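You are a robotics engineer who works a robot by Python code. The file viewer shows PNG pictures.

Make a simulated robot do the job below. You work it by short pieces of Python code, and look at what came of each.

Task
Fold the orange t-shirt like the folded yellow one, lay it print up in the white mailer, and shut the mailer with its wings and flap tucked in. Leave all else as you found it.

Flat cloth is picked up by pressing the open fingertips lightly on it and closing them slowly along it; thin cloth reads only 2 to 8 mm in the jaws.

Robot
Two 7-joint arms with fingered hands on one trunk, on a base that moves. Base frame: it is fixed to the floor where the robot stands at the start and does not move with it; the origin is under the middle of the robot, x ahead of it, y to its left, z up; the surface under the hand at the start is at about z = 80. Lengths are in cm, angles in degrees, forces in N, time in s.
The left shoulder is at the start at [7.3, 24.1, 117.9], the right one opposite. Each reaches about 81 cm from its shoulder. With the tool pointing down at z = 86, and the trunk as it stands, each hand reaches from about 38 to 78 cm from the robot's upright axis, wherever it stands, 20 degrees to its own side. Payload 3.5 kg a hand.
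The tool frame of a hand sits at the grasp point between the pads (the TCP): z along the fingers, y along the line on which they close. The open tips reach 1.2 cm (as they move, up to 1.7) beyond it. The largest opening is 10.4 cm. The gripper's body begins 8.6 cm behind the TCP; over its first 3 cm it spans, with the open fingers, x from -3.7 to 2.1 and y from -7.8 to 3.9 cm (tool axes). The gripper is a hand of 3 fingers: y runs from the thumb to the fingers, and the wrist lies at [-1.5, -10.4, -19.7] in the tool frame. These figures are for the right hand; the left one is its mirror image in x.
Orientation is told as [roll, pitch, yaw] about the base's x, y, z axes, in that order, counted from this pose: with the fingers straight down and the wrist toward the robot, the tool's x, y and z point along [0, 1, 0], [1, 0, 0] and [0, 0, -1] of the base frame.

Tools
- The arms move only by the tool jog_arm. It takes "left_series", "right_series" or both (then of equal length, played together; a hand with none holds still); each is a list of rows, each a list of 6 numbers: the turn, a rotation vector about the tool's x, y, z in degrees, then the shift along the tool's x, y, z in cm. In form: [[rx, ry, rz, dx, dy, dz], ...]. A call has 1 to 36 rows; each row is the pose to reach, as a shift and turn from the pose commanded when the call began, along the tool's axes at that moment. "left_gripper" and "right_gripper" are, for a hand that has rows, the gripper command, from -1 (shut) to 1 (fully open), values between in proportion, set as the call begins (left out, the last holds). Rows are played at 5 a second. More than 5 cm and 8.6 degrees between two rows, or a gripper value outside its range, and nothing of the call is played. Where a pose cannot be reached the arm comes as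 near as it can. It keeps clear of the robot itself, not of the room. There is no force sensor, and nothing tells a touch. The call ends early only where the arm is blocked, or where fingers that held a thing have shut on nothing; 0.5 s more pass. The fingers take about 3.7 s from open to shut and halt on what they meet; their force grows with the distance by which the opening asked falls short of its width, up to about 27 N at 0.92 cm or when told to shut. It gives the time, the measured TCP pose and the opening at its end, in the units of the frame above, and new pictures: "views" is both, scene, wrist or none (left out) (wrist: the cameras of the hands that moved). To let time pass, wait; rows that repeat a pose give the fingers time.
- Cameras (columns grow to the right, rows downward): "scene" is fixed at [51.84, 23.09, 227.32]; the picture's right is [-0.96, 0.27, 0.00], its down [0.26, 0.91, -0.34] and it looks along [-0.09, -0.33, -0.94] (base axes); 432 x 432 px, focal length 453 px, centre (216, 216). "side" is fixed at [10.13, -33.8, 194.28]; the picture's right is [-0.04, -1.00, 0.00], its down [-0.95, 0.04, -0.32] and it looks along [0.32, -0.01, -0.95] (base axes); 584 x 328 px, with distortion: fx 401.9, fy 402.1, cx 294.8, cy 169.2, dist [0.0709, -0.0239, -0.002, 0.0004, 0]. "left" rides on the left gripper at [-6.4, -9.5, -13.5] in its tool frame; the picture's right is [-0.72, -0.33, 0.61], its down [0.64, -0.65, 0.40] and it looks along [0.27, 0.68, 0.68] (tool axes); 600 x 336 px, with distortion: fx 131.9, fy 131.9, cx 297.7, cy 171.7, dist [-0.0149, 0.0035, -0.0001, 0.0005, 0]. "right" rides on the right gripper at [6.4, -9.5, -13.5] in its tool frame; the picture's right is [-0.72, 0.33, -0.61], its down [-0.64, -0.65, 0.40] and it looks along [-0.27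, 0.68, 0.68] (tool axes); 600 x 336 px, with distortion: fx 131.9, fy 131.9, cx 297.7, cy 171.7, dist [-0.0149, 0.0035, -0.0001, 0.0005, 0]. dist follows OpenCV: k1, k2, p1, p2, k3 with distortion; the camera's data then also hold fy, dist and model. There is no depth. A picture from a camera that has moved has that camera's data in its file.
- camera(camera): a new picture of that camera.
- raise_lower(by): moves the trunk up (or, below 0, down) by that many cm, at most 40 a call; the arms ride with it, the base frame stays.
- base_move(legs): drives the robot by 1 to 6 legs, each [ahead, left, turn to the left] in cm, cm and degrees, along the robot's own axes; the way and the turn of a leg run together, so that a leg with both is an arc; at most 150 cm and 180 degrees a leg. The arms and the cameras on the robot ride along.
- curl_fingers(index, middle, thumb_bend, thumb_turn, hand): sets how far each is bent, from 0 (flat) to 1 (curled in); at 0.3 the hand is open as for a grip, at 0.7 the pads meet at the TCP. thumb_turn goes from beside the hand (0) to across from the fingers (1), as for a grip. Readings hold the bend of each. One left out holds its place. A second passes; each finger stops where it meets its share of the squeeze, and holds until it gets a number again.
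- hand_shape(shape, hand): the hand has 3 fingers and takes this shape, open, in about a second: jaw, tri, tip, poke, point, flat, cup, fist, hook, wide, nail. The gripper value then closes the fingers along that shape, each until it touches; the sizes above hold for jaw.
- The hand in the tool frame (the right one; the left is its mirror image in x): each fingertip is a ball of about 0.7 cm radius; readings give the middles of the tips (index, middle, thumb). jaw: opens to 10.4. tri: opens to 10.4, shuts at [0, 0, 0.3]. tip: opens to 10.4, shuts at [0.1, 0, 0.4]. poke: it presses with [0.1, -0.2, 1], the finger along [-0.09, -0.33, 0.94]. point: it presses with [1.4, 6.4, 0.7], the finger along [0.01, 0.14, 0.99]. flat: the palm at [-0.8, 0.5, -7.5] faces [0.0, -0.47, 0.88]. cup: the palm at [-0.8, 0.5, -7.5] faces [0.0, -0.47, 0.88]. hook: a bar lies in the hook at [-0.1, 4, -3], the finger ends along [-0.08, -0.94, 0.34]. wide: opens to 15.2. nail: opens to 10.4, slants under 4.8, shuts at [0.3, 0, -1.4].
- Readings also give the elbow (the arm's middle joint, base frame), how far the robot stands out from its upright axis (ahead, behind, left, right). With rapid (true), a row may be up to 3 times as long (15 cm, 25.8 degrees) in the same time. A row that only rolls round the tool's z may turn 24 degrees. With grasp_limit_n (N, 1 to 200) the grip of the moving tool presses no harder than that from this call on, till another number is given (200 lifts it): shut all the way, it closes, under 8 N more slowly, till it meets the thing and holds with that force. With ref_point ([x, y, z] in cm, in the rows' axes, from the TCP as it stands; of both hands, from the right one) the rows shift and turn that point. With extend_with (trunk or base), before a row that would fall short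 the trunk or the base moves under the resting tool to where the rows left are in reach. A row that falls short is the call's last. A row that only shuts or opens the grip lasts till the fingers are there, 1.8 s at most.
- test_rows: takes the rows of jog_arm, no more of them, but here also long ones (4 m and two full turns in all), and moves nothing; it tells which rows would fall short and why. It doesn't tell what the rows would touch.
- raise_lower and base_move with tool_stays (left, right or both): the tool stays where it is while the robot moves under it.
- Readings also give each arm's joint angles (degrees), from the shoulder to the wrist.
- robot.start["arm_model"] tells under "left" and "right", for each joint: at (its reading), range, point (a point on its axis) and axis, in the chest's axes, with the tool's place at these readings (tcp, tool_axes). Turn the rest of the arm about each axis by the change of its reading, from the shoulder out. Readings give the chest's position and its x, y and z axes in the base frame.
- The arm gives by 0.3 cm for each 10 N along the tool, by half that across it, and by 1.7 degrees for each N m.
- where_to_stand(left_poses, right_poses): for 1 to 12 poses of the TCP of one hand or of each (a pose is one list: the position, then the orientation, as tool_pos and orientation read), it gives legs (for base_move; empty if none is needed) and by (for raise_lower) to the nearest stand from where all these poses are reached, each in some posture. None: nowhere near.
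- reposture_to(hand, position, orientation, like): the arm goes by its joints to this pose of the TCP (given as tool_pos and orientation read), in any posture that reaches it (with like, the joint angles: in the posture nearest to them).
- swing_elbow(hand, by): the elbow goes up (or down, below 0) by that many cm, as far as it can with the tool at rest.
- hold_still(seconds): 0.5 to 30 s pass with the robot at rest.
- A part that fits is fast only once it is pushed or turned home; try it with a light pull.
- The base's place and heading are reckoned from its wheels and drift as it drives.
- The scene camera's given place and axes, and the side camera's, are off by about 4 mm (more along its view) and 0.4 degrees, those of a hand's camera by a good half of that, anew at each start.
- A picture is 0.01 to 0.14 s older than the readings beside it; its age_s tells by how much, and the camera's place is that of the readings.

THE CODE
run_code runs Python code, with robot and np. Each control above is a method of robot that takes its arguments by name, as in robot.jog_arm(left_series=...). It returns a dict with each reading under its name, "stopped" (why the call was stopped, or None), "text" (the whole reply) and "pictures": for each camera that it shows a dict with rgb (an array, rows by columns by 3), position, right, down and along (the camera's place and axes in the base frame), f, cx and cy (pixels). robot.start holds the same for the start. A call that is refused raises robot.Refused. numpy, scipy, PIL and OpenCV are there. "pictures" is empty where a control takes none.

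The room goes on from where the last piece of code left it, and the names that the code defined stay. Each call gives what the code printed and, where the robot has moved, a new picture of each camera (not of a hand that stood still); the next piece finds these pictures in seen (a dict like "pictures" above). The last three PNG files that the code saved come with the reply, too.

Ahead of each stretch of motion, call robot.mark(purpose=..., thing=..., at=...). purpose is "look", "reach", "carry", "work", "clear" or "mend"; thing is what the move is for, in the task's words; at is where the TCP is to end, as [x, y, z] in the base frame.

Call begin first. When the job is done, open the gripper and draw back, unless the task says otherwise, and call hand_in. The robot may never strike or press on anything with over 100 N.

Request:
begin()

```text
The code runs in /workdir/runs/start0.
time: 0.0
left_tool_pos: [54.08, 10.99, 100.93]
left_orientation: [0.0, 0.0, 0.1]
left_gripper_width: 10.38
left_shape: jaw
left_bend: [0.3, 0.3, 0.3, 0.97]
left_fingertips: [[-0.58, 5.82, 0.22], [1.1, 5.86, 0.4], [0.0, -5.9, 0.17]]
left_joint angles: [81.8, 30.2, -64.2, 109.4, 45.7, -97.5, 65.5]
left_elbow: [33.9, 37.0, 111.2]
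right_tool_pos: [29.59, -51.66, 93.94]
right_orientation: [-0.1, -0.1, 0.0]
right_gripper_width: 10.35
right_shape: jaw
right_bend: [0.3, 0.3, 0.3, 0.97]
right_fingertips: [[0.64, 5.78, 0.34], [-1.13, 5.92, 0.41], [0.03, -5.93, 0.2]]
right_joint angles: [-25.2, 39.8, 63.4, 125.6, 69.9, -87.4, -10.7]
right_elbow: [-3.6, -45.3, 99.3]
trunk travel left (down, up): [-27.6, 47.8]
robot x, y, heading: [-0.56, 0.03, -0.0]
stands out: [62.0, 24.0, 44.0, 57.0]
chest position: [5.31, 0.0, 118.18]
chest axes: [[0.9891, 0.0, -0.1475], [0.0, 1.0, 0.0], [0.1475, 0.0, 0.9891]]
at 0 s; pictures: scene, right, left, side
```

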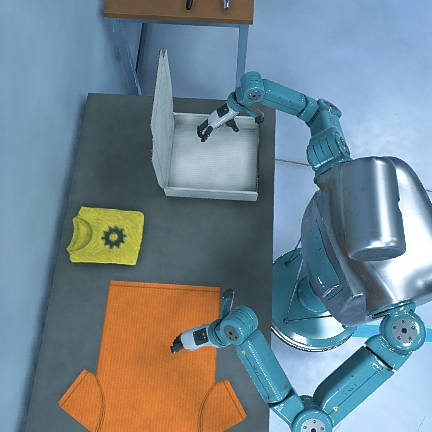

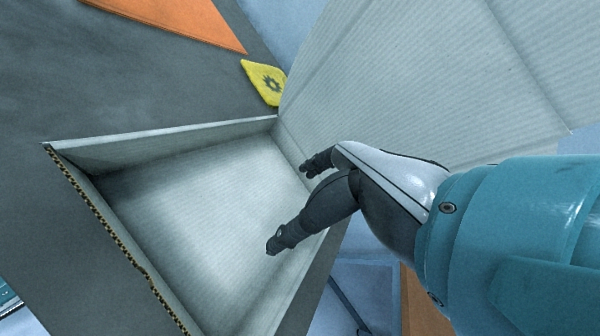

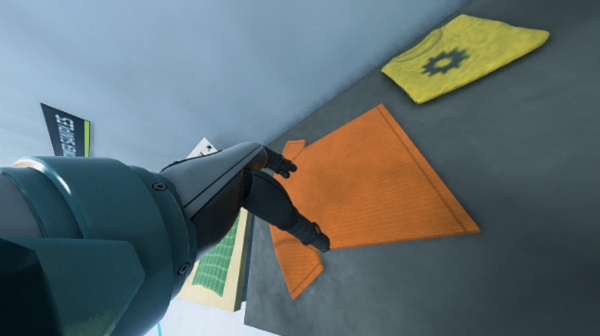

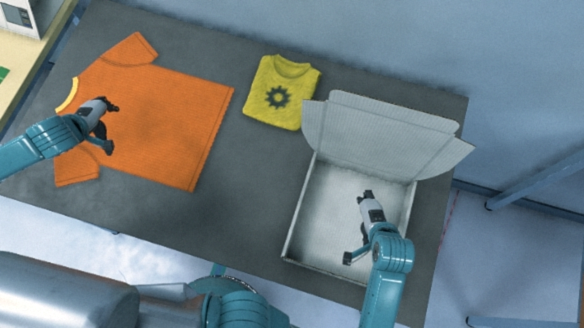

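```python
import cv2, json
from PIL import Image
S=robot.start
print(S.keys())
for k,p in S['pictures'].items():
    print(k,{a:(b if a!='rgb' else b.shape) for a,b in p.items()})
print(json.dumps(S['arm_model'],default=str)[:4000])
def save(p,name,scale=3,crop=None):
    im=p['rgb'] if isinstance(p,dict) else p
    if crop: im=im[crop[1]:crop[3],crop[0]:crop[2]]
    im=cv2.resize(np.ascontiguousarray(im),None,fx=scale,fy=scale,interpolation=cv2.INTER_CUBIC)
    Image.fromarray(im).save(name)
save(S['pictures']['scene'],'a.png',3)
save(S['pictures']['side'],'b.png',3)
save(S['pictures']['right'],'c.png',2.5)
```

```text
dict_keys(['stopped', 'text', 'time', 'left_tool_pos', 'left_orientation', 'left_gripper_width', 'left_shape', 'left_bend', 'left_fingertips', 'left_joint angles', 'left_elbow', 'right_tool_pos', 'right_orientation', 'right_gripper_width', 'right_shape', 'right_bend', 'right_fingertips', 'right_joint angles', 'right_elbow', 'trunk travel left (down, up)', 'robot x, y, heading', 'stands out', 'chest position', 'chest axes', 'pictures', 'arm_model'])
scene {'position': array([ 51.84,  23.09, 227.32]), 'right': array([-0.9618,  0.2737,  0.    ]), 'down': array([ 0.2576,  0.9052, -0.338 ]), 'along': array([-0.0925, -0.3251, -0.9411]), 'f': 453.3, 'cx': 216.0, 'cy': 216.0, 'age_s': 0.096, 'rgb': (432, 432, 3)}
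right {'position': array([ 20.16, -45.3 , 107.52]), 'right': array([ 0.3248, -0.7181,  0.6154]), 'down': array([-0.652 , -0.6414, -0.4044]), 'along': array([ 0.6851, -0.27  , -0.6765]), 'f': 131.9, 'cx': 297.7, 'cy': 171.7, 'fy': 131.9, 'dist': array([-0.0149,  0.0035, -0.0001,  0.0005,  0.    ]), 'model': 'radial', 'age_s': 0.098, 'rgb': (336, 600, 3)}
left {'position': array([ 44.59,   4.53, 114.38]), 'right': array([-0.3248, -0.7206, -0.6127]), 'down': array([-0.654 ,  0.6391, -0.4048]), 'along': array([ 0.6832,  0.2691, -0.6788]), 'f': 131.9, 'cx': 297.7, 'cy': 171.7, 'fy': 131.9, 'dist': array([-0.0149,  0.0035, -0.0001,  0.0005,  0.    ]), 'model': 'radial', 'age_s': 0.104, 'rgb': (336, 600, 3)}
side {'position': array([ 10.13, -33.8 , 194.28]), 'right': array([-0.0433, -0.9991,  0.    ]), 'down': array([-0.9463,  0.0411, -0.3206]), 'along': array([ 0.3203, -0.0139, -0.9472]), 'f': 401.9, 'cx': 294.8, 'cy': 169.2, 'fy': 402.1, 'dist': array([ 0.0709, -0.0239, -0.002 ,  0.0004,  0.    ]), 'model': 'radial', 'age_s': 0.115, 'rgb': (328, 584, 3)}
{"left": {"at": [81.83, 30.16, -64.24, 109.42, 45.72, -97.55, 65.5], "range": [[-66.0, 170.0], [-23.0, 147.0], [-147.0, 147.0], [2.0, 144.0], [-164.0, 164.0], [-115.0, 115.0], [-172.0, 172.0]], "point": [[2.0, 17.35, 0.0], [2.0, 24.05, 0.0], [9.74, 28.6, -1.11], [29.28, 36.97, -2.65], [33.83, 29.56, 0.8], [37.54, 12.49, 8.11], [41.46, 12.49, 4.25]], "axis": [[0.0, -1.0, 0.0], [0.1421, 0.0, 0.9898], [-0.8558, -0.5025, 0.1229], [0.0882, -0.3757, -0.9225], [-0.1962, 0.9014, -0.3859], [-0.6376, -0.4163, -0.6482], [-0.7128, -0.0006, 0.7014]], "slides": [false, false, false, false, false, false, false], "tcp": [50.78, 10.99, -9.87], "tool_axes": [[-0.0016, 1.0, -0.0008], [0.9891, 0.0017, 0.1471], [0.1471, -0.0006, -0.9891]]}, "right":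 {"at": [-25.24, 39.79, 63.36, 125.63, 69.88, -87.44, -10.73], "range": [[-66.0, 170.0], [-23.0, 147.0], [-147.0, 147.0], [2.0, 144.0], [-164.0, 164.0], [-115.0, 115.0], [-172.0, 172.0]], "point": [[2.0, -17.35, 0.0], [2.0, -24.05, 0.0], [-0.96, -29.84, -6.29], [-6.02, -45.33, -20.02], [0.71, -49.62, -15.13], [14.32, -53.13, -2.45], [18.25, -53.14, -6.3]], "axis": [[0.0, -1.0, 0.0], [-0.9045, 0.0, 0.4265], [-0.3277, -0.64, -0.695], [-0.6861, -0.3446, 0.6408], [0.7189, -0.1855, 0.67], [-0.1308, -0.9826, -0.1316], [0.7142, -0.0013, -0.6999]], "slides": [false, false, false, false, false, false, false], "tcp": [27.59, -51.66, -20.4], "tool_axes": [[0.0005, 1.0, -0.0014], [0.9888, -0.0003, 0.1492], [0.1492, -0.0015, -0.9888]]}}
at 0 s; pictures: a.png, b.png, c.png
```

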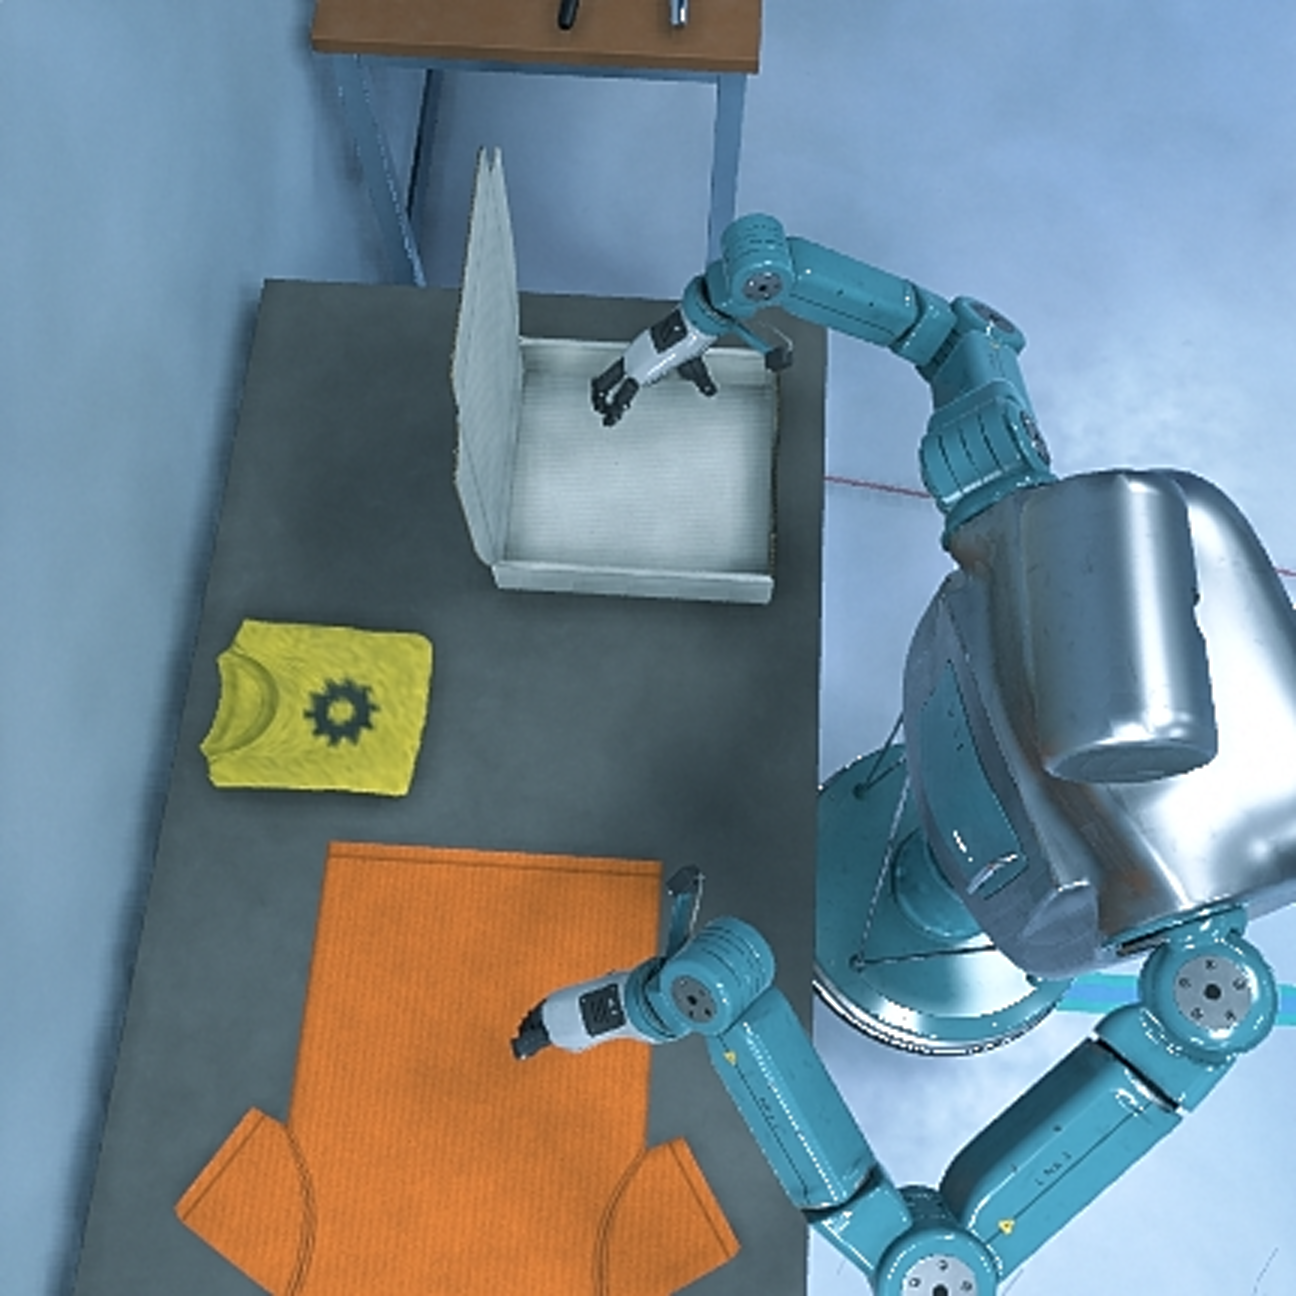

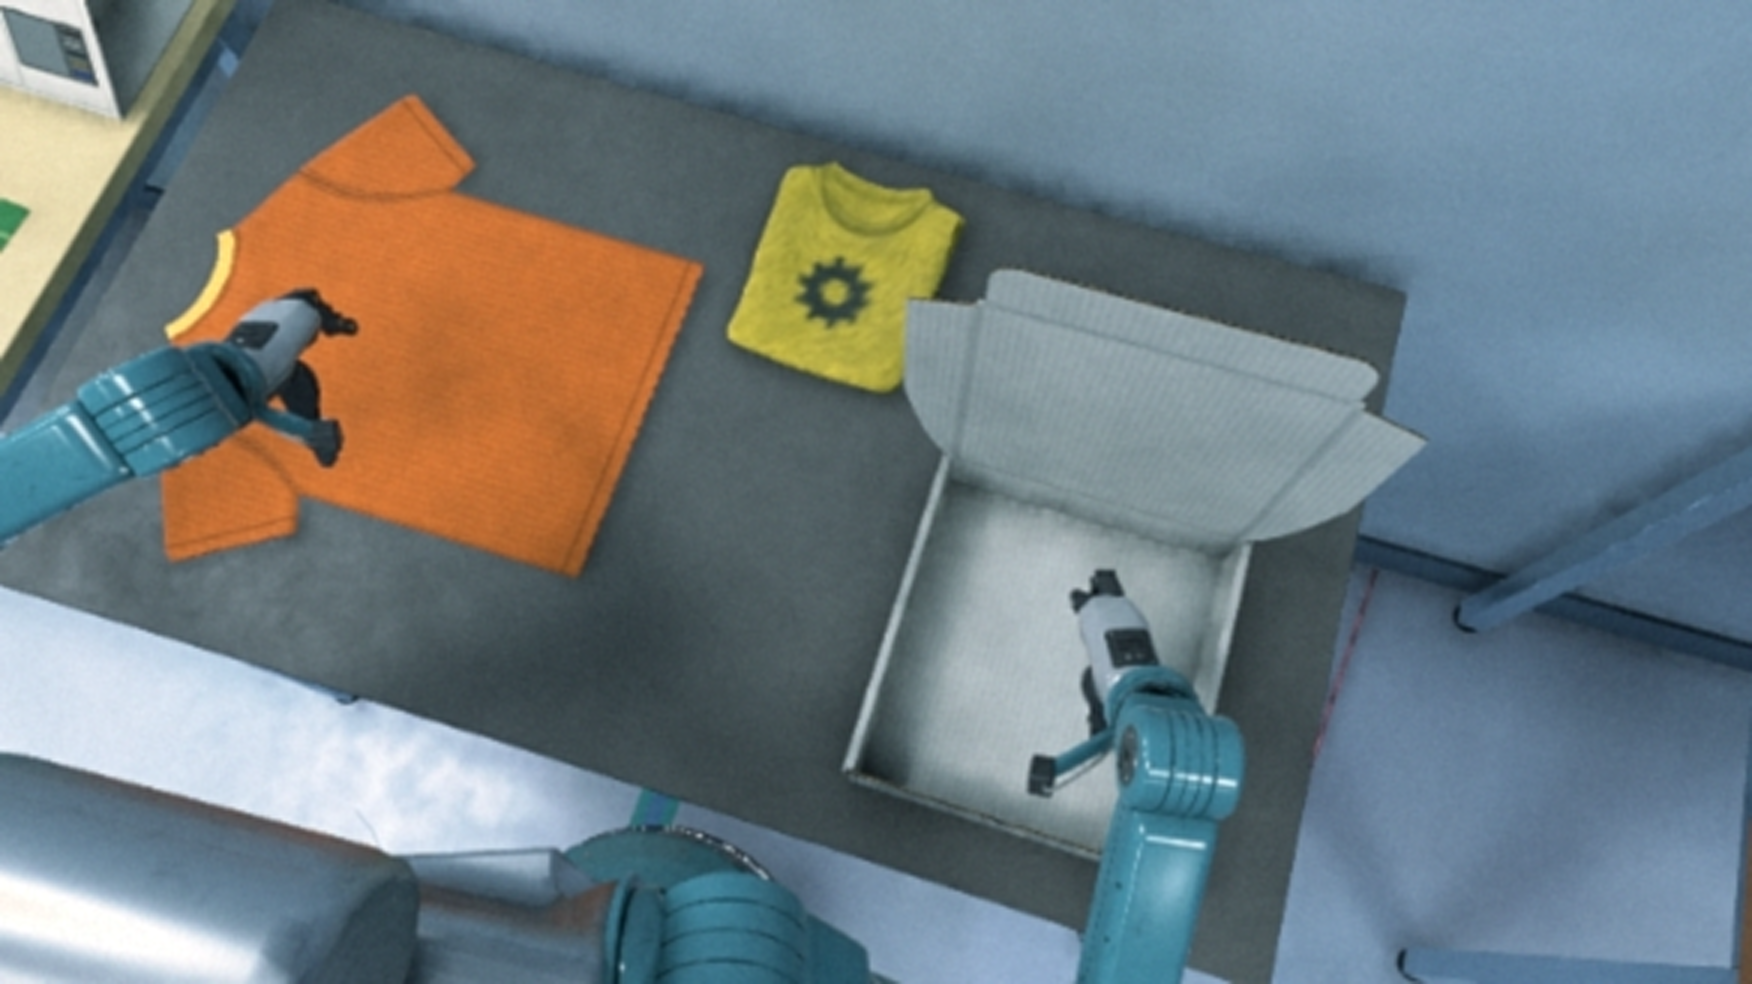

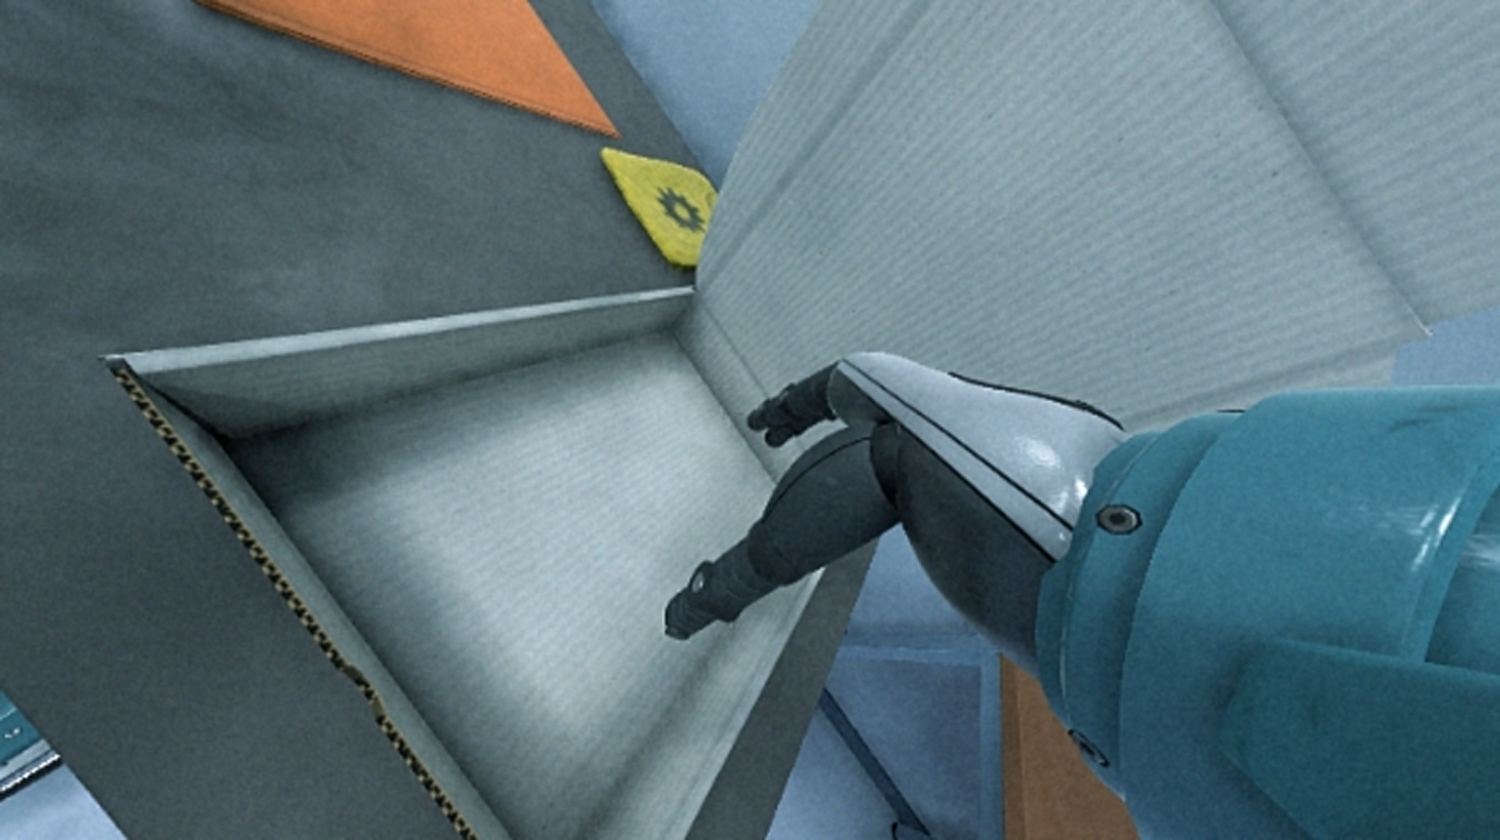

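```python
def K(p): return np.array([[p['f'],0,p['cx']],[0,p.get('fy',p['f']),p['cy']],[0,0,1.]])
def D(p): return np.array(p.get('dist',np.zeros(5)),float)
def Rc(p): return np.array([p['right'],p['down'],p['along']],float)
def ray(p,u,v):
    x=cv2.undistortPointsIter(np.array([[[u,v]]],float),K(p),D(p),None,None,(3,100,1e-9))[0,0]
    d=Rc(p).T@np.array([x[0],x[1],1.]); return np.array(p['position'],float),d/np.linalg.norm(d)
def onz(p,u,v,z):
    o,d=ray(p,u,v); return o+d*(z-o[2])/d[2]
def proj(p,X):
    X=np.atleast_2d(np.array(X,float)); c=(X-p['position'])@Rc(p).T
    x=c[:,0]/c[:,2]; y=c[:,1]/c[:,2]; k1,k2,p1,p2,k3=D(p); r2=x*x+y*y
    f=1+k1*r2+k2*r2**2+k3*r2**3
    xd=x*f+2*p1*x*y+p2*(r2+2*x*x); yd=y*f+p1*(r2+2*y*y)+2*p2*x*y
    uv=np.stack([p['f']*xd+p['cx'],p.get('fy',p['f'])*yd+p['cy']],1)
    uv[c[:,2]<=0.1]=-1e4
    return uv
def tri(obs):
    A=np.zeros((3,3));b=np.zeros(3);rs=[]
    for p,u,v in obs:
        o,d=ray(p,u,v);M=np.eye(3)-np.outer(d,d);A+=M;b+=M@o;rs.append((o,M))
    X=np.linalg.solve(A,b); return X,[round(float(np.linalg.norm(M@(X-o))),2) for o,M in rs]
np.set_printoptions(precision=2,suppress=True,linewidth=160)
P=S['pictures']; sc,sd,lc,rc=P['scene'],P['side'],P['left'],P['right']
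def u3(x,y,s=3): return ((x+.5)/s-.5,(y+.5)/s-.5)
pts={'hem far':[(sc,*u3(330,842)),(sd,*u3(704,265)),(lc,382.5,102.5),(rc,*u3(620,137,2.5))],
'hem near':[(sc,*u3(661,861)),(sd,*u3(577,577)),(lc,481,232),(rc,*u3(196,3,2.5))],
'far sleeve low':[(sc,*u3(254,1107)),(sd,*u3(476,165))],
'far sleeve top':[(sc,*u3(175,1212)),(sd,*u3(413,94))],
'near sleeve low':[(sc,*u3(683,1137)),(sd,*u3(296,535)),(lc,324,268)],
'near sleeve top':[(sc,*u3(741,1250)),(sd,*u3(169,562)),(lc,293,300)],
'table far right':[(sc,*u3(265,280)),(sd,*u3(1406,292))],
'box front left top':[(sc,*u3(773,576)),(sd,*u3(845,768)),(rc,*u3(102,357,2.5))],
'box back left top':[(sc,*u3(495,567)),(sd,*u3(945,455)),(rc,*u3(695,288,2.5))],
'box back right top':[(sc,*u3(520,338)),(sd,*u3(1252,543))],
'yel':[(sc,*u3(409,795)),(sd,*u3(728,338))],
}
for k,o in pts.items(): print(k,*tri(o))
```

```text
hem far [ 77.12 -16.56  80.03] [0.78, 0.74, 0.23, 0.26]
hem near [43.03 -4.41 79.83] [0.59, 0.57, 0.03, 0.26]
far sleeve low [91.05  8.54 77.98] [0.62, 0.62]
far sleeve top [100.8   16.27  77.5 ] [0.7, 0.7]
near sleeve low [48.89 23.75 78.24] [0.51, 0.59, 0.34]
near sleeve top [46.31 35.41 78.73] [0.59, 0.77, 0.27]
table far right [ 71.39 -91.95  77.24] [0.48, 0.48]
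box front left top [ 22.45 -30.42  86.56] [0.37, 0.46, 0.1]
box back left top [ 52.09 -40.86  86.17] [0.92, 0.53, 0.63]
box back right top [ 42.09 -69.67  84.3 ] [0.37, 0.37]
yel [ 68.21 -19.29  79.14] [0.66, 0.66]
at 0 s; pictures: none, as the robot has not moved
```

```python
save(lc,'a.png',4,(230,0,600,336))
save(sd,'b.png',10,(225,40,335,145))
save(sc,'c.png',10,(55,190,160,290))
```

```text
at 0 s; pictures: a.png, b.png, c.png
```

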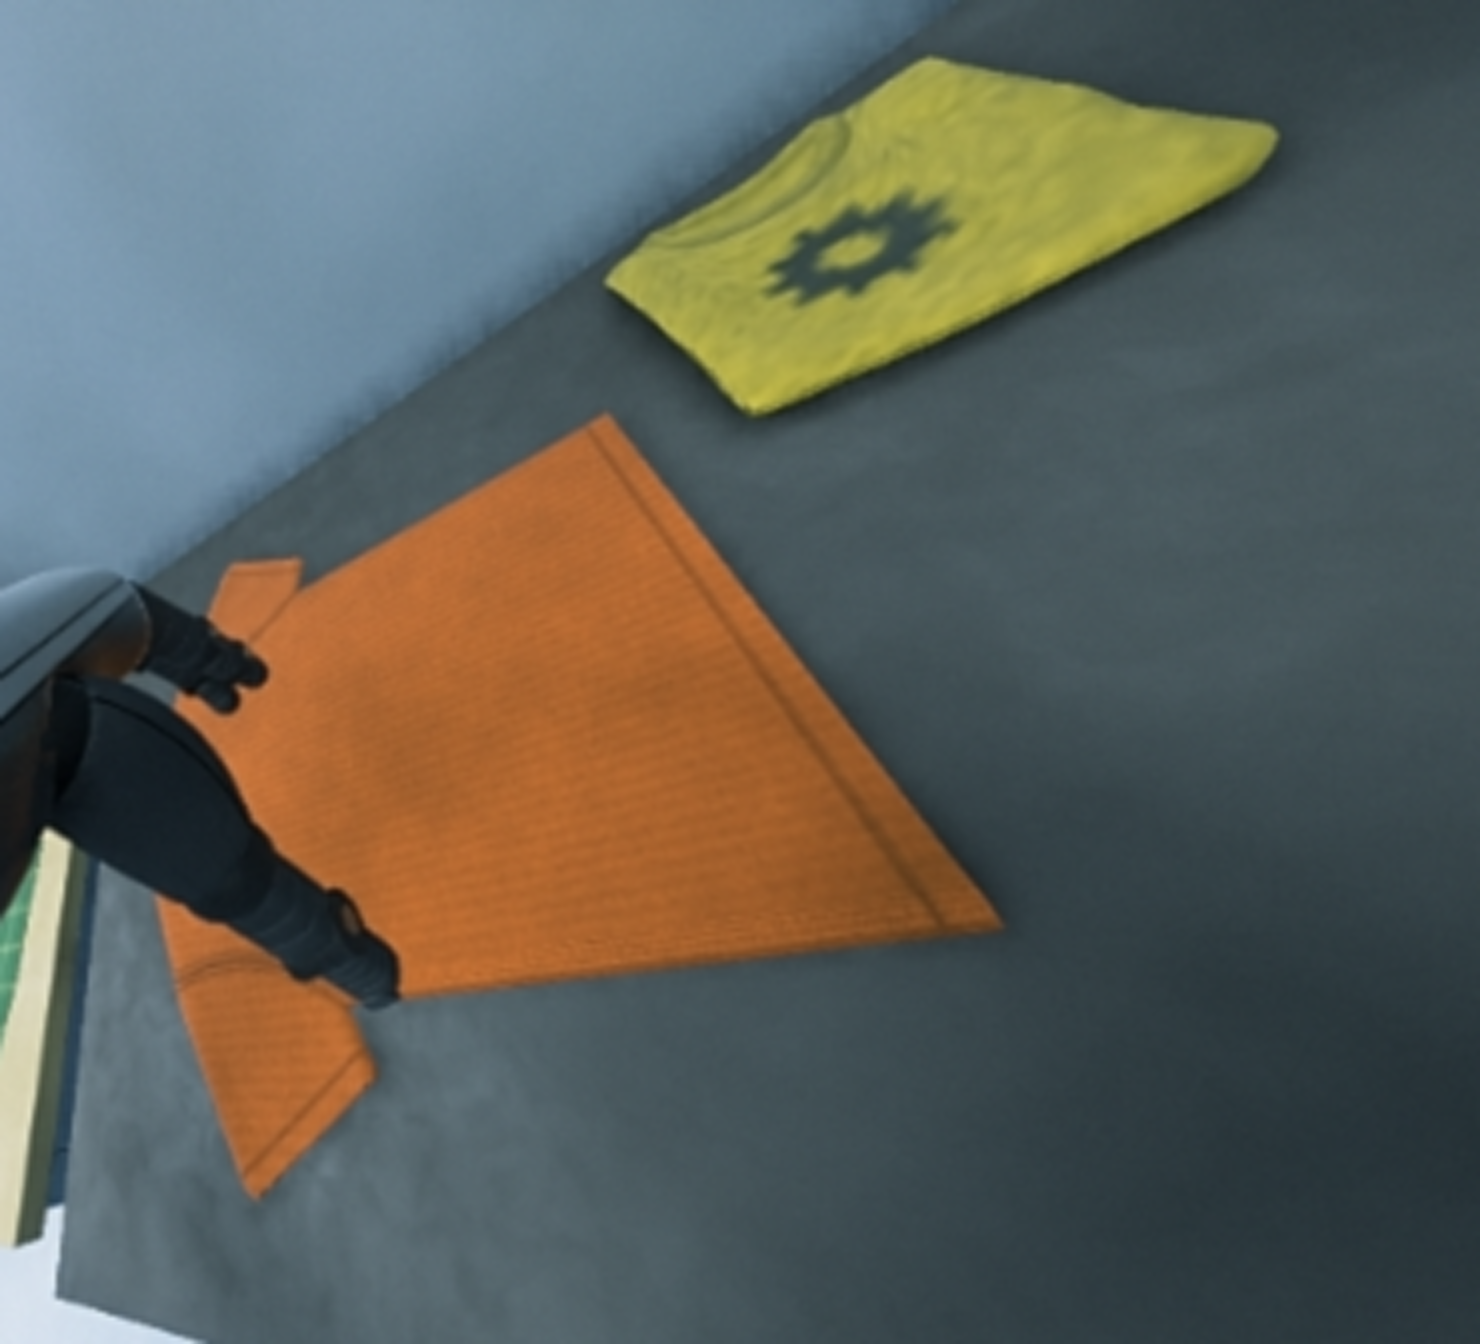

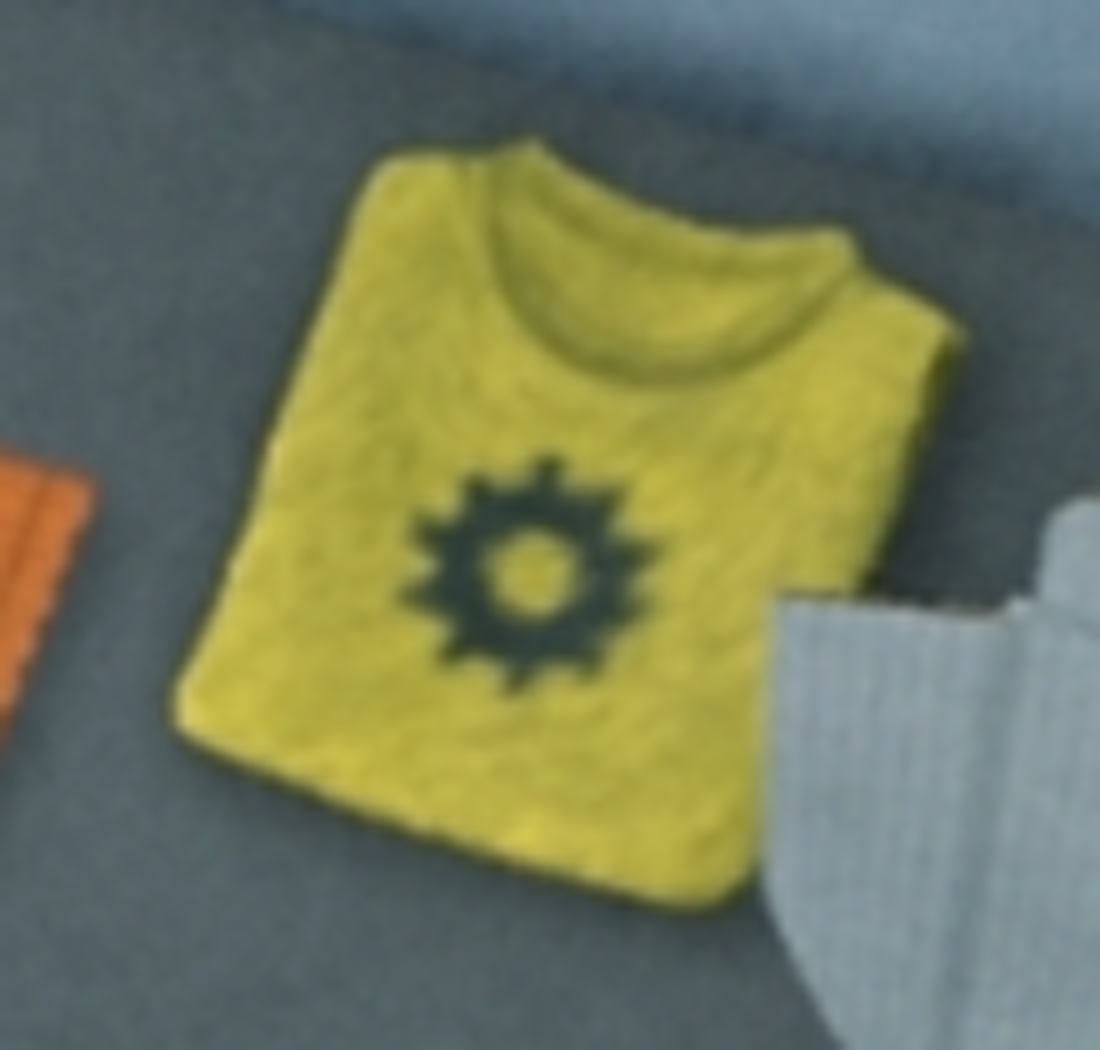

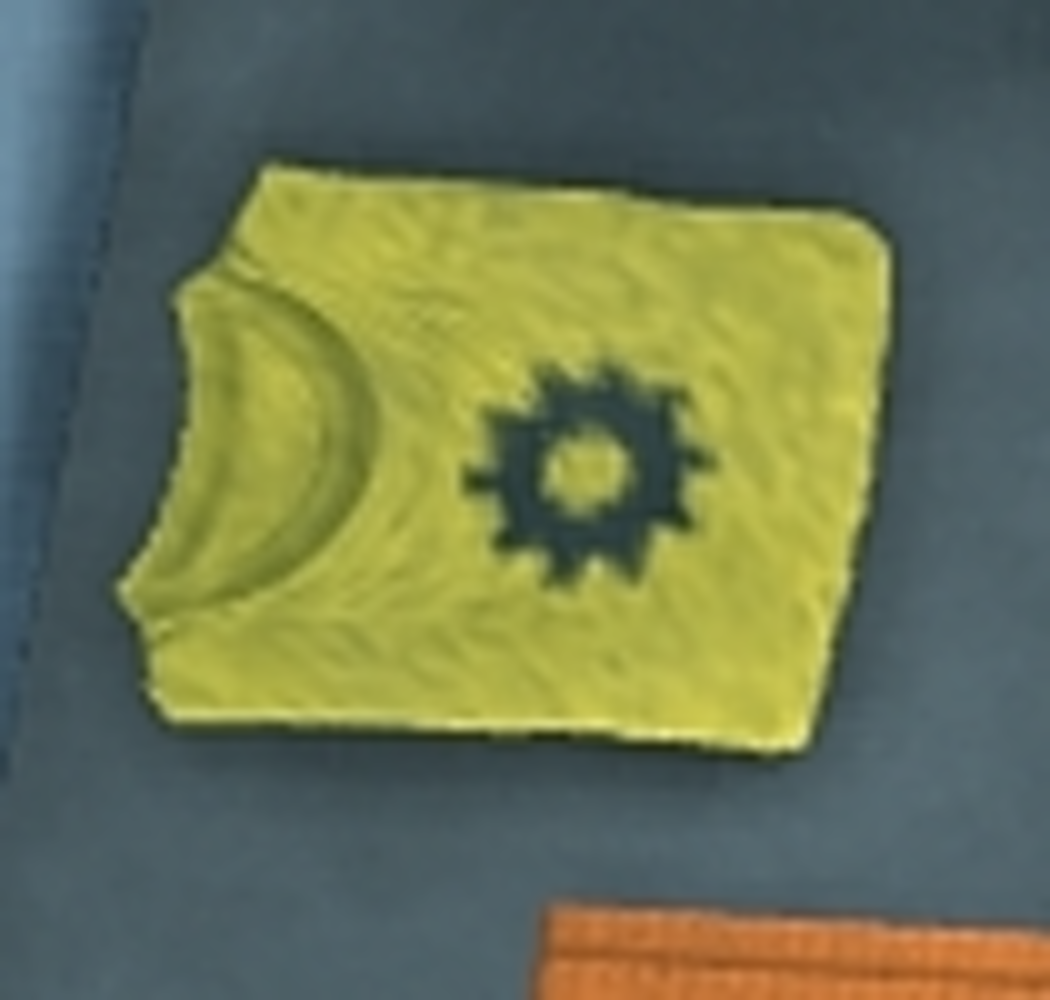

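```python
from scipy.optimize import least_squares
from scipy.spatial.transform import Rotation as Rot
def uc(x,y,s,ox=0,oy=0): return ((x+.5)/s-.5+ox,(y+.5)/s-.5+oy)
L4=lambda x,y: uc(x,y,4,230,0)
obs={
'hemfar':({'scene':uc(543,901,10,55,190),'side':u3(704,265),'left':L4(608,413),'right':u3(620,137,2.5)},'s'),
'hemnear':({'scene':u3(661,861),'side':u3(577,577),'left':L4(1006,929),'right':u3(195,3,2.5)},'s'),
'fsl':({'scene':u3(254,1107),'side':u3(476,165),'left':L4(302,558)},'s'),
'fst':({'scene':u3(175,1212),'side':u3(413,94),'left':L4(230,562)},'s'),
'nsl':({'scene':u3(683,1137),'side':u3(296,535),'left':L4(378,1078)},'s'),
'nst':({'scene':u3(741,1250),'side':u3(169,562),'left':L4(257,1202)},'s'),
'tfr':({'scene':u3(265,280),'side':u3(1406,292)},'t'),
'gear':({'scene':uc(588,470,10,55,190),'side':uc(531,573,10,225,40),'left':L4(858,249),'right':u3(681,209,2.5)},None),
'bfl':({'scene':u3(773,576),'side':u3(845,768),'right':u3(102,357,2.5)},None),
'bbl':({'scene':u3(495,567),'side':u3(945,455),'right':u3(695,288,2.5)},None),
'bbr':({'scene':u3(520,338),'side':u3(1252,543)},None),
}
names=['scene','side','left','right']
def adj(p,x):
    q=dict(p); R=Rc(p)
    q['position']=np.array(p['position'])+R.T@x[:3]
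    R2=Rot.from_rotvec(np.radians(x[3:6])).as_matrix()@R
    q['right'],q['down'],q['along']=R2; return q
keys=list(obs)
X0=np.concatenate([tri([(P[c],*uv) for c,uv in obs[k][0].items()])[0] for k in keys])
def res(v):
    r=[];cams={}
    for i,c in enumerate(names):
        x=v[6*i:6*i+6];cams[c]=adj(P[c],x)
        s=np.array([.4,.4,.7,.4,.4,.4])*(1 if i<2 else .55)
        r+=list(x/s)
    zt=v[24];X=v[25:].reshape(-1,3)
    for k,Xk in zip(keys,X):
        for c,uv in obs[k][0].items(): r+=list((proj(cams[c],Xk)[0]-uv)/0.5)
        if obs[k][1]=='s': r.append((Xk[2]-zt-0.4)/0.15)
        if obs[k][1]=='t': r.append((Xk[2]-zt)/0.05)
    r.append((zt-80)/0.7)
    return np.array(r)
sol=least_squares(res,np.concatenate([np.zeros(24),[80],X0]))
v=sol.x;print(sol.cost,v[:24].reshape(4,6),v[24])
for k,X in zip(keys,v[25:].reshape(-1,3)):print(k,X)
CAL={c:v[6*i:6*i+6].copy() for i,c in enumerate(names)}
def cal(pics): return {c:adj(p,CAL[c]) for c,p in pics.items()}
C0=cal(P)
for nm,(c,uv) in {'near edge 1':('scene',u3(827,330)),'near edge 2':('scene',u3(806,1290)),'far edge':('scene',u3(78,1290)),'near3':('side',u3(0,585)),'near4':('side',u3(1250,980)),'nl':('left',L4(56,1296)),'fl':('side',u3(275,0))}.items():
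    print(nm,onz(C0[c],*uv,v[24]))
```

```text
20.605822588999622 [[ 0.   -0.06  0.17 -0.29  0.09 -0.07]
 [ 0.15  0.08 -0.59 -0.06  0.24  0.26]
 [-0.02 -0.14 -0.17  0.25 -0.11  0.06]
 [-0.18 -0.05  0.09  0.19  0.08 -0.1 ]] 79.67226785568018
hemfar [ 77.17 -16.67  80.12]
hemnear [42.93 -4.65 80.06]
fsl [90.13  8.29 80.16]
fst [99.53 15.81 80.12]
nsl [48.45 23.1  80.02]
nst [45.98 34.69 79.94]
tfr [ 70.87 -90.89  79.67]
gear [ 72.69 -30.5   81.35]
bfl [ 22.35 -30.67  87.15]
bbl [ 51.99 -41.01  86.43]
bbr [ 41.98 -69.16  86.22]
near edge 1 [  3.96 -63.89  79.67]
near edge 2 [40.89 40.04 79.67]
far edge [109.91  20.36  79.67]
near3 [44.36 50.27 79.67]
near4 [  3.97 -65.46  79.67]
nl [46.38 55.6  79.67]
fl [112.86  32.34  79.67]
at 0 s; pictures: none, as the robot has not moved
```

```python
TH=-19.5
RT=Rot.from_euler('z',TH,degrees=True).as_matrix()   # table -> base
def B(p): return np.array(p,float)@RT.T
def T(p): return np.array(p,float)@RT
ZT=79.7
def ortho(p,z,ur,vr,s=10,grid=5,name=None):
    # picture: up = +U, left = +V
    us=np.arange(ur[1],ur[0],-1/s);vs=np.arange(vr[1],vr[0],-1/s)
    Vv,Uu=np.meshgrid(vs,us)
    X=B(np.stack([Uu.ravel(),Vv.ravel(),np.full(Uu.size,z)],1))
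    uv=proj(p,X).astype(np.float32).reshape(len(us),len(vs),2)
    im=cv2.remap(np.ascontiguousarray(p['rgb']),uv[...,0],uv[...,1],cv2.INTER_CUBIC)
    if grid:
        ov=im.copy()
        for u in np.arange(np.ceil(ur[0]/grid)*grid,ur[1],grid):
            y=int(round((ur[1]-u)*s));cv2.line(ov,(0,y),(im.shape[1],y),(255,255,255),1)
        for w in np.arange(np.ceil(vr[0]/grid)*grid,vr[1],grid):
            x=int(round((vr[1]-w)*s));cv2.line(ov,(x,0),(x,im.shape[0]),(255,255,255),1)
        im=cv2.addWeighted(im,.75,ov,.25,0)
        for u in np.arange(np.ceil(ur[0]/grid)*grid,ur[1],grid):
            cv2.putText(im,'%g'%u,(2,int((ur[1]-u)*s)+4),0,.45,(255,255,0),1)
        for w in np.arange(np.ceil(vr[0]/grid)*grid,vr[1],grid):
            cv2.putText(im,'%g'%w,(int((vr[1]-w)*s)-10,12),0,.45,(255,255,0),1)
    if name: Image.fromarray(im).save(name)
    return im
ortho(C0['side'],80.1,(20,100),(-66,72),12,name='a.png')
ortho(C0['scene'],80.1,(20,100),(-66,72),12,name='b.png')
for k,X in zip(keys,v[25:].reshape(-1,3)):print(k,T(X))
for nm,uv in {'collar far':(232,229),'collar near':(165,329),'collar mid':(207,285),'far shoulder':(301,171),'far pit':(456,190),'near pit':(299,494),'near sh':(162,475)}.items():
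    print(nm,T(onz(C0['side'],*u3(*uv),80.1)))
for nm,uv in {'y sh R':(268,165),'y bot R':(890,225),'y bot L':(805,755),'y sh L':(160,722),'col R':(172,295),'col L':(118,592)}.items():
    print(nm,T(onz(C0['scene'],*uc(*uv,10,55,190),81.2)))
```

```text
hemfar [78.31 10.05 80.12]
hemnear [42.02  9.95 80.06]
fsl [82.2  37.9  80.16]
fst [88.54 48.12 80.12]
nsl [37.96 37.95 80.02]
nst [31.76 48.05 79.94]
tfr [ 97.14 -62.02  79.67]
gear [78.7  -4.49 81.35]
bfl [ 31.31 -21.45  87.15]
bbl [ 62.7  -21.3   86.43]
bbr [ 62.65 -51.18  86.22]
collar far [66.97 59.16 80.1 ]
collar near [54.2  60.24 80.1 ]
collar mid [60.12 58.57 80.1 ]
far shoulder [75.75 55.44 80.1 ]
far pit [78.73 38.74 80.1 ]
near pit [41.78 39.38 80.1 ]
near sh [39.62 52.93 80.1 ]
y sh R [ 91.48 -14.96  81.2 ]
y bot R [ 69.75 -14.08  81.2 ]
y bot L [70.36  4.66 81.2 ]
y sh L [91.8   4.87 81.2 ]
col R [ 93.98 -10.02  81.2 ]
col L [93.97  0.54 81.2 ]
at 0 s; pictures: a.png, b.png
```

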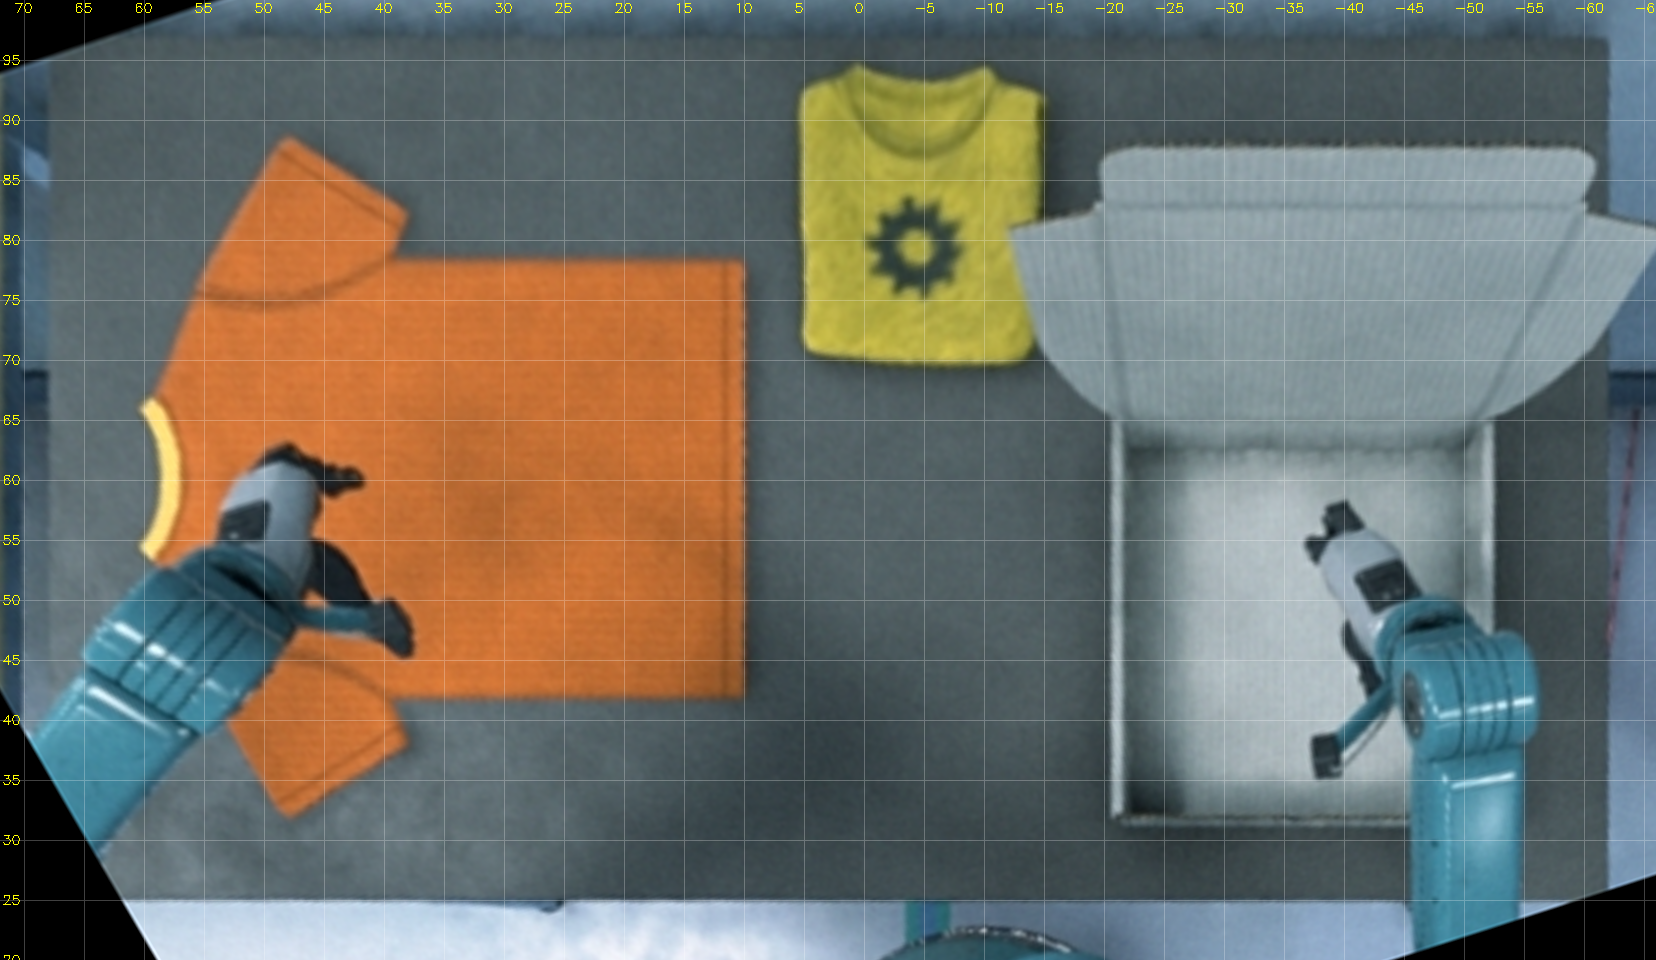

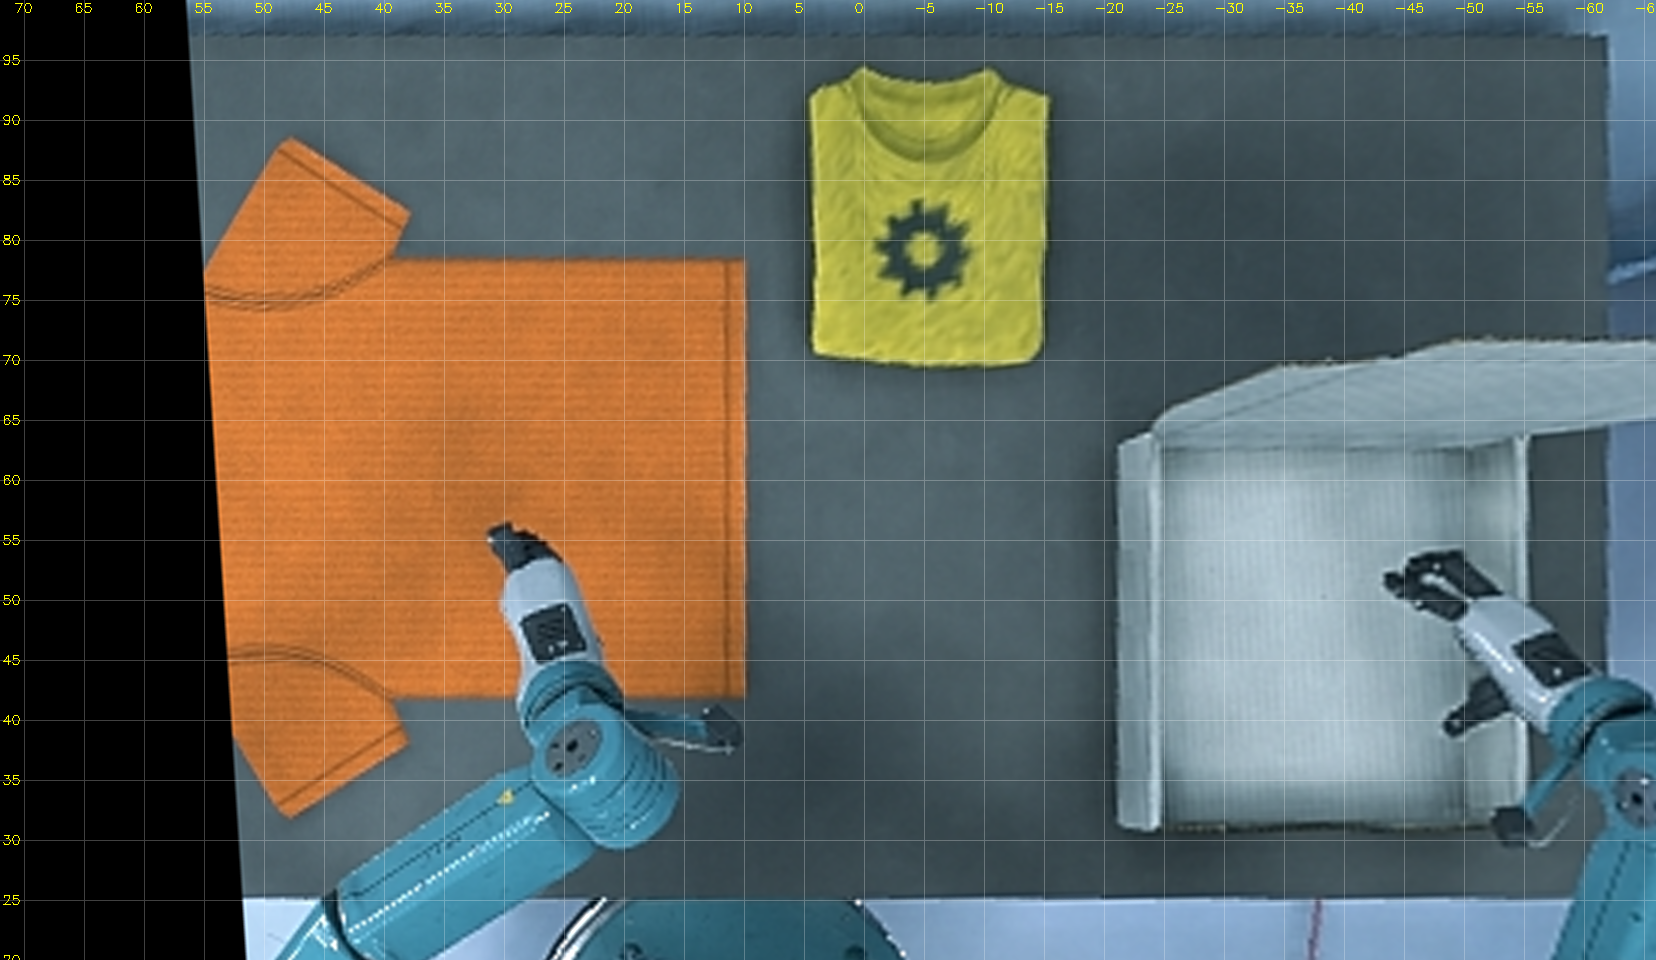

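```python
R0=np.array([[0,1,0],[1,0,0],[0,0,-1.]]).T
def Rof(o): return Rot.from_euler('xyz',o,degrees=True).as_matrix()@R0
def oof(R): return Rot.from_matrix(R@R0.T).as_euler('xyz',degrees=True)
def RTab(yaw=0,pitch=0,roll=0): return RT@Rot.from_euler('xyz',[roll,pitch,yaw],degrees=True).as_matrix()@R0
def pose6(pT,R): return [float(x) for x in list(B(pT))+list(oof(R))]
AM=S['arm_model']
def fk(h,q,full=False):
    m=AM[h];R=np.eye(3);t=np.zeros(3);pts=[];axs=[]
    for i in range(7):
        a=np.array(m['axis'][i]);p=np.array(m['point'][i])
        pts.append(R@p+t);axs.append(R@a)
        Ri=Rot.from_rotvec(a/np.linalg.norm(a)*np.radians(q[i]-m['at'][i])).as_matrix()
        t=R@(p-Ri@p)+t;R=R@Ri
    out=(R@np.array(m['tcp'])+t,R@np.array(m['tool_axes']).T)
    return out+(np.array(pts),np.array(axs)) if full else out
print(S['text'])
near=dict(left_poses=[pose6([36,46,81],RTab()),pose6([65,46,82],RTab())],right_poses=[pose6([45,13,81],RTab()),pose6([56,13,82],RTab())])
far=dict(left_poses=[pose6([84.5,46,81],RTab()),pose6([55,46,82],RTab())],right_poses=[pose6([76,13,81],RTab()),pose6([64,13,82],RTab())])
for d in (near,far,{k:near[k]+far[k] for k in near}):
    r=robot.where_to_stand(**d);print(r['text'])
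```

```text
time: 0.0
left_tool_pos: [54.08, 10.99, 100.93]
left_orientation: [0.0, 0.0, 0.1]
left_gripper_width: 10.38
left_shape: jaw
left_bend: [0.3, 0.3, 0.3, 0.97]
left_fingertips: [[-0.58, 5.82, 0.22], [1.1, 5.86, 0.4], [0.0, -5.9, 0.17]]
left_joint angles: [81.8, 30.2, -64.2, 109.4, 45.7, -97.5, 65.5]
left_elbow: [33.9, 37.0, 111.2]
right_tool_pos: [29.59, -51.66, 93.94]
right_orientation: [-0.1, -0.1, 0.0]
right_gripper_width: 10.35
right_shape: jaw
right_bend: [0.3, 0.3, 0.3, 0.97]
right_fingertips: [[0.64, 5.78, 0.34], [-1.13, 5.92, 0.41], [0.03, -5.93, 0.2]]
right_joint angles: [-25.2, 39.8, 63.4, 125.6, 69.9, -87.4, -10.7]
right_elbow: [-3.6, -45.3, 99.3]
trunk travel left (down, up): [-27.6, 47.8]
robot x, y, heading: [-0.56, 0.03, -0.0]
stands out: [62.0, 24.0, 44.0, 57.0]
chest position: [5.31, 0.0, 118.18]
chest axes: [[0.9891, 0.0, -0.1475], [0.0, 1.0, 0.0], [0.1475, 0.0, 0.9891]]
legs: [[7.5, 0.0, 0.0], [0.0, 0.0, -15.0]]
by: -10.0
legs: [[22.5, 15.0, 0.0], [0.0, 0.0, -15.0]]
by: 0.0
legs: None
by: None
at 0 s; pictures: scene, side
```

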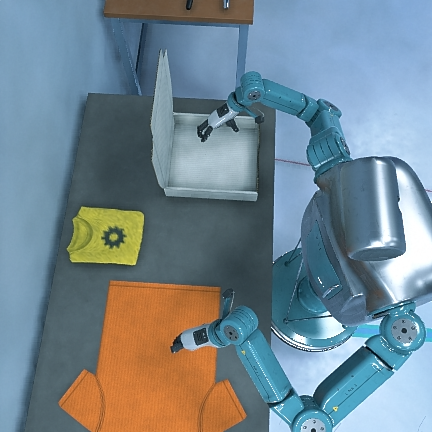

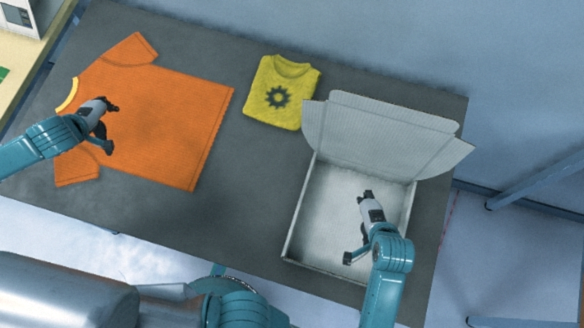

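```python
save(sd,'a.png',7,(270,75,490,300))
save(sc,'b.png',7,(135,35,290,215))
save(sc,'c.png',6,(250,140,432,370))
```

```text
at 0 s; pictures: a.png, b.png, c.png
```

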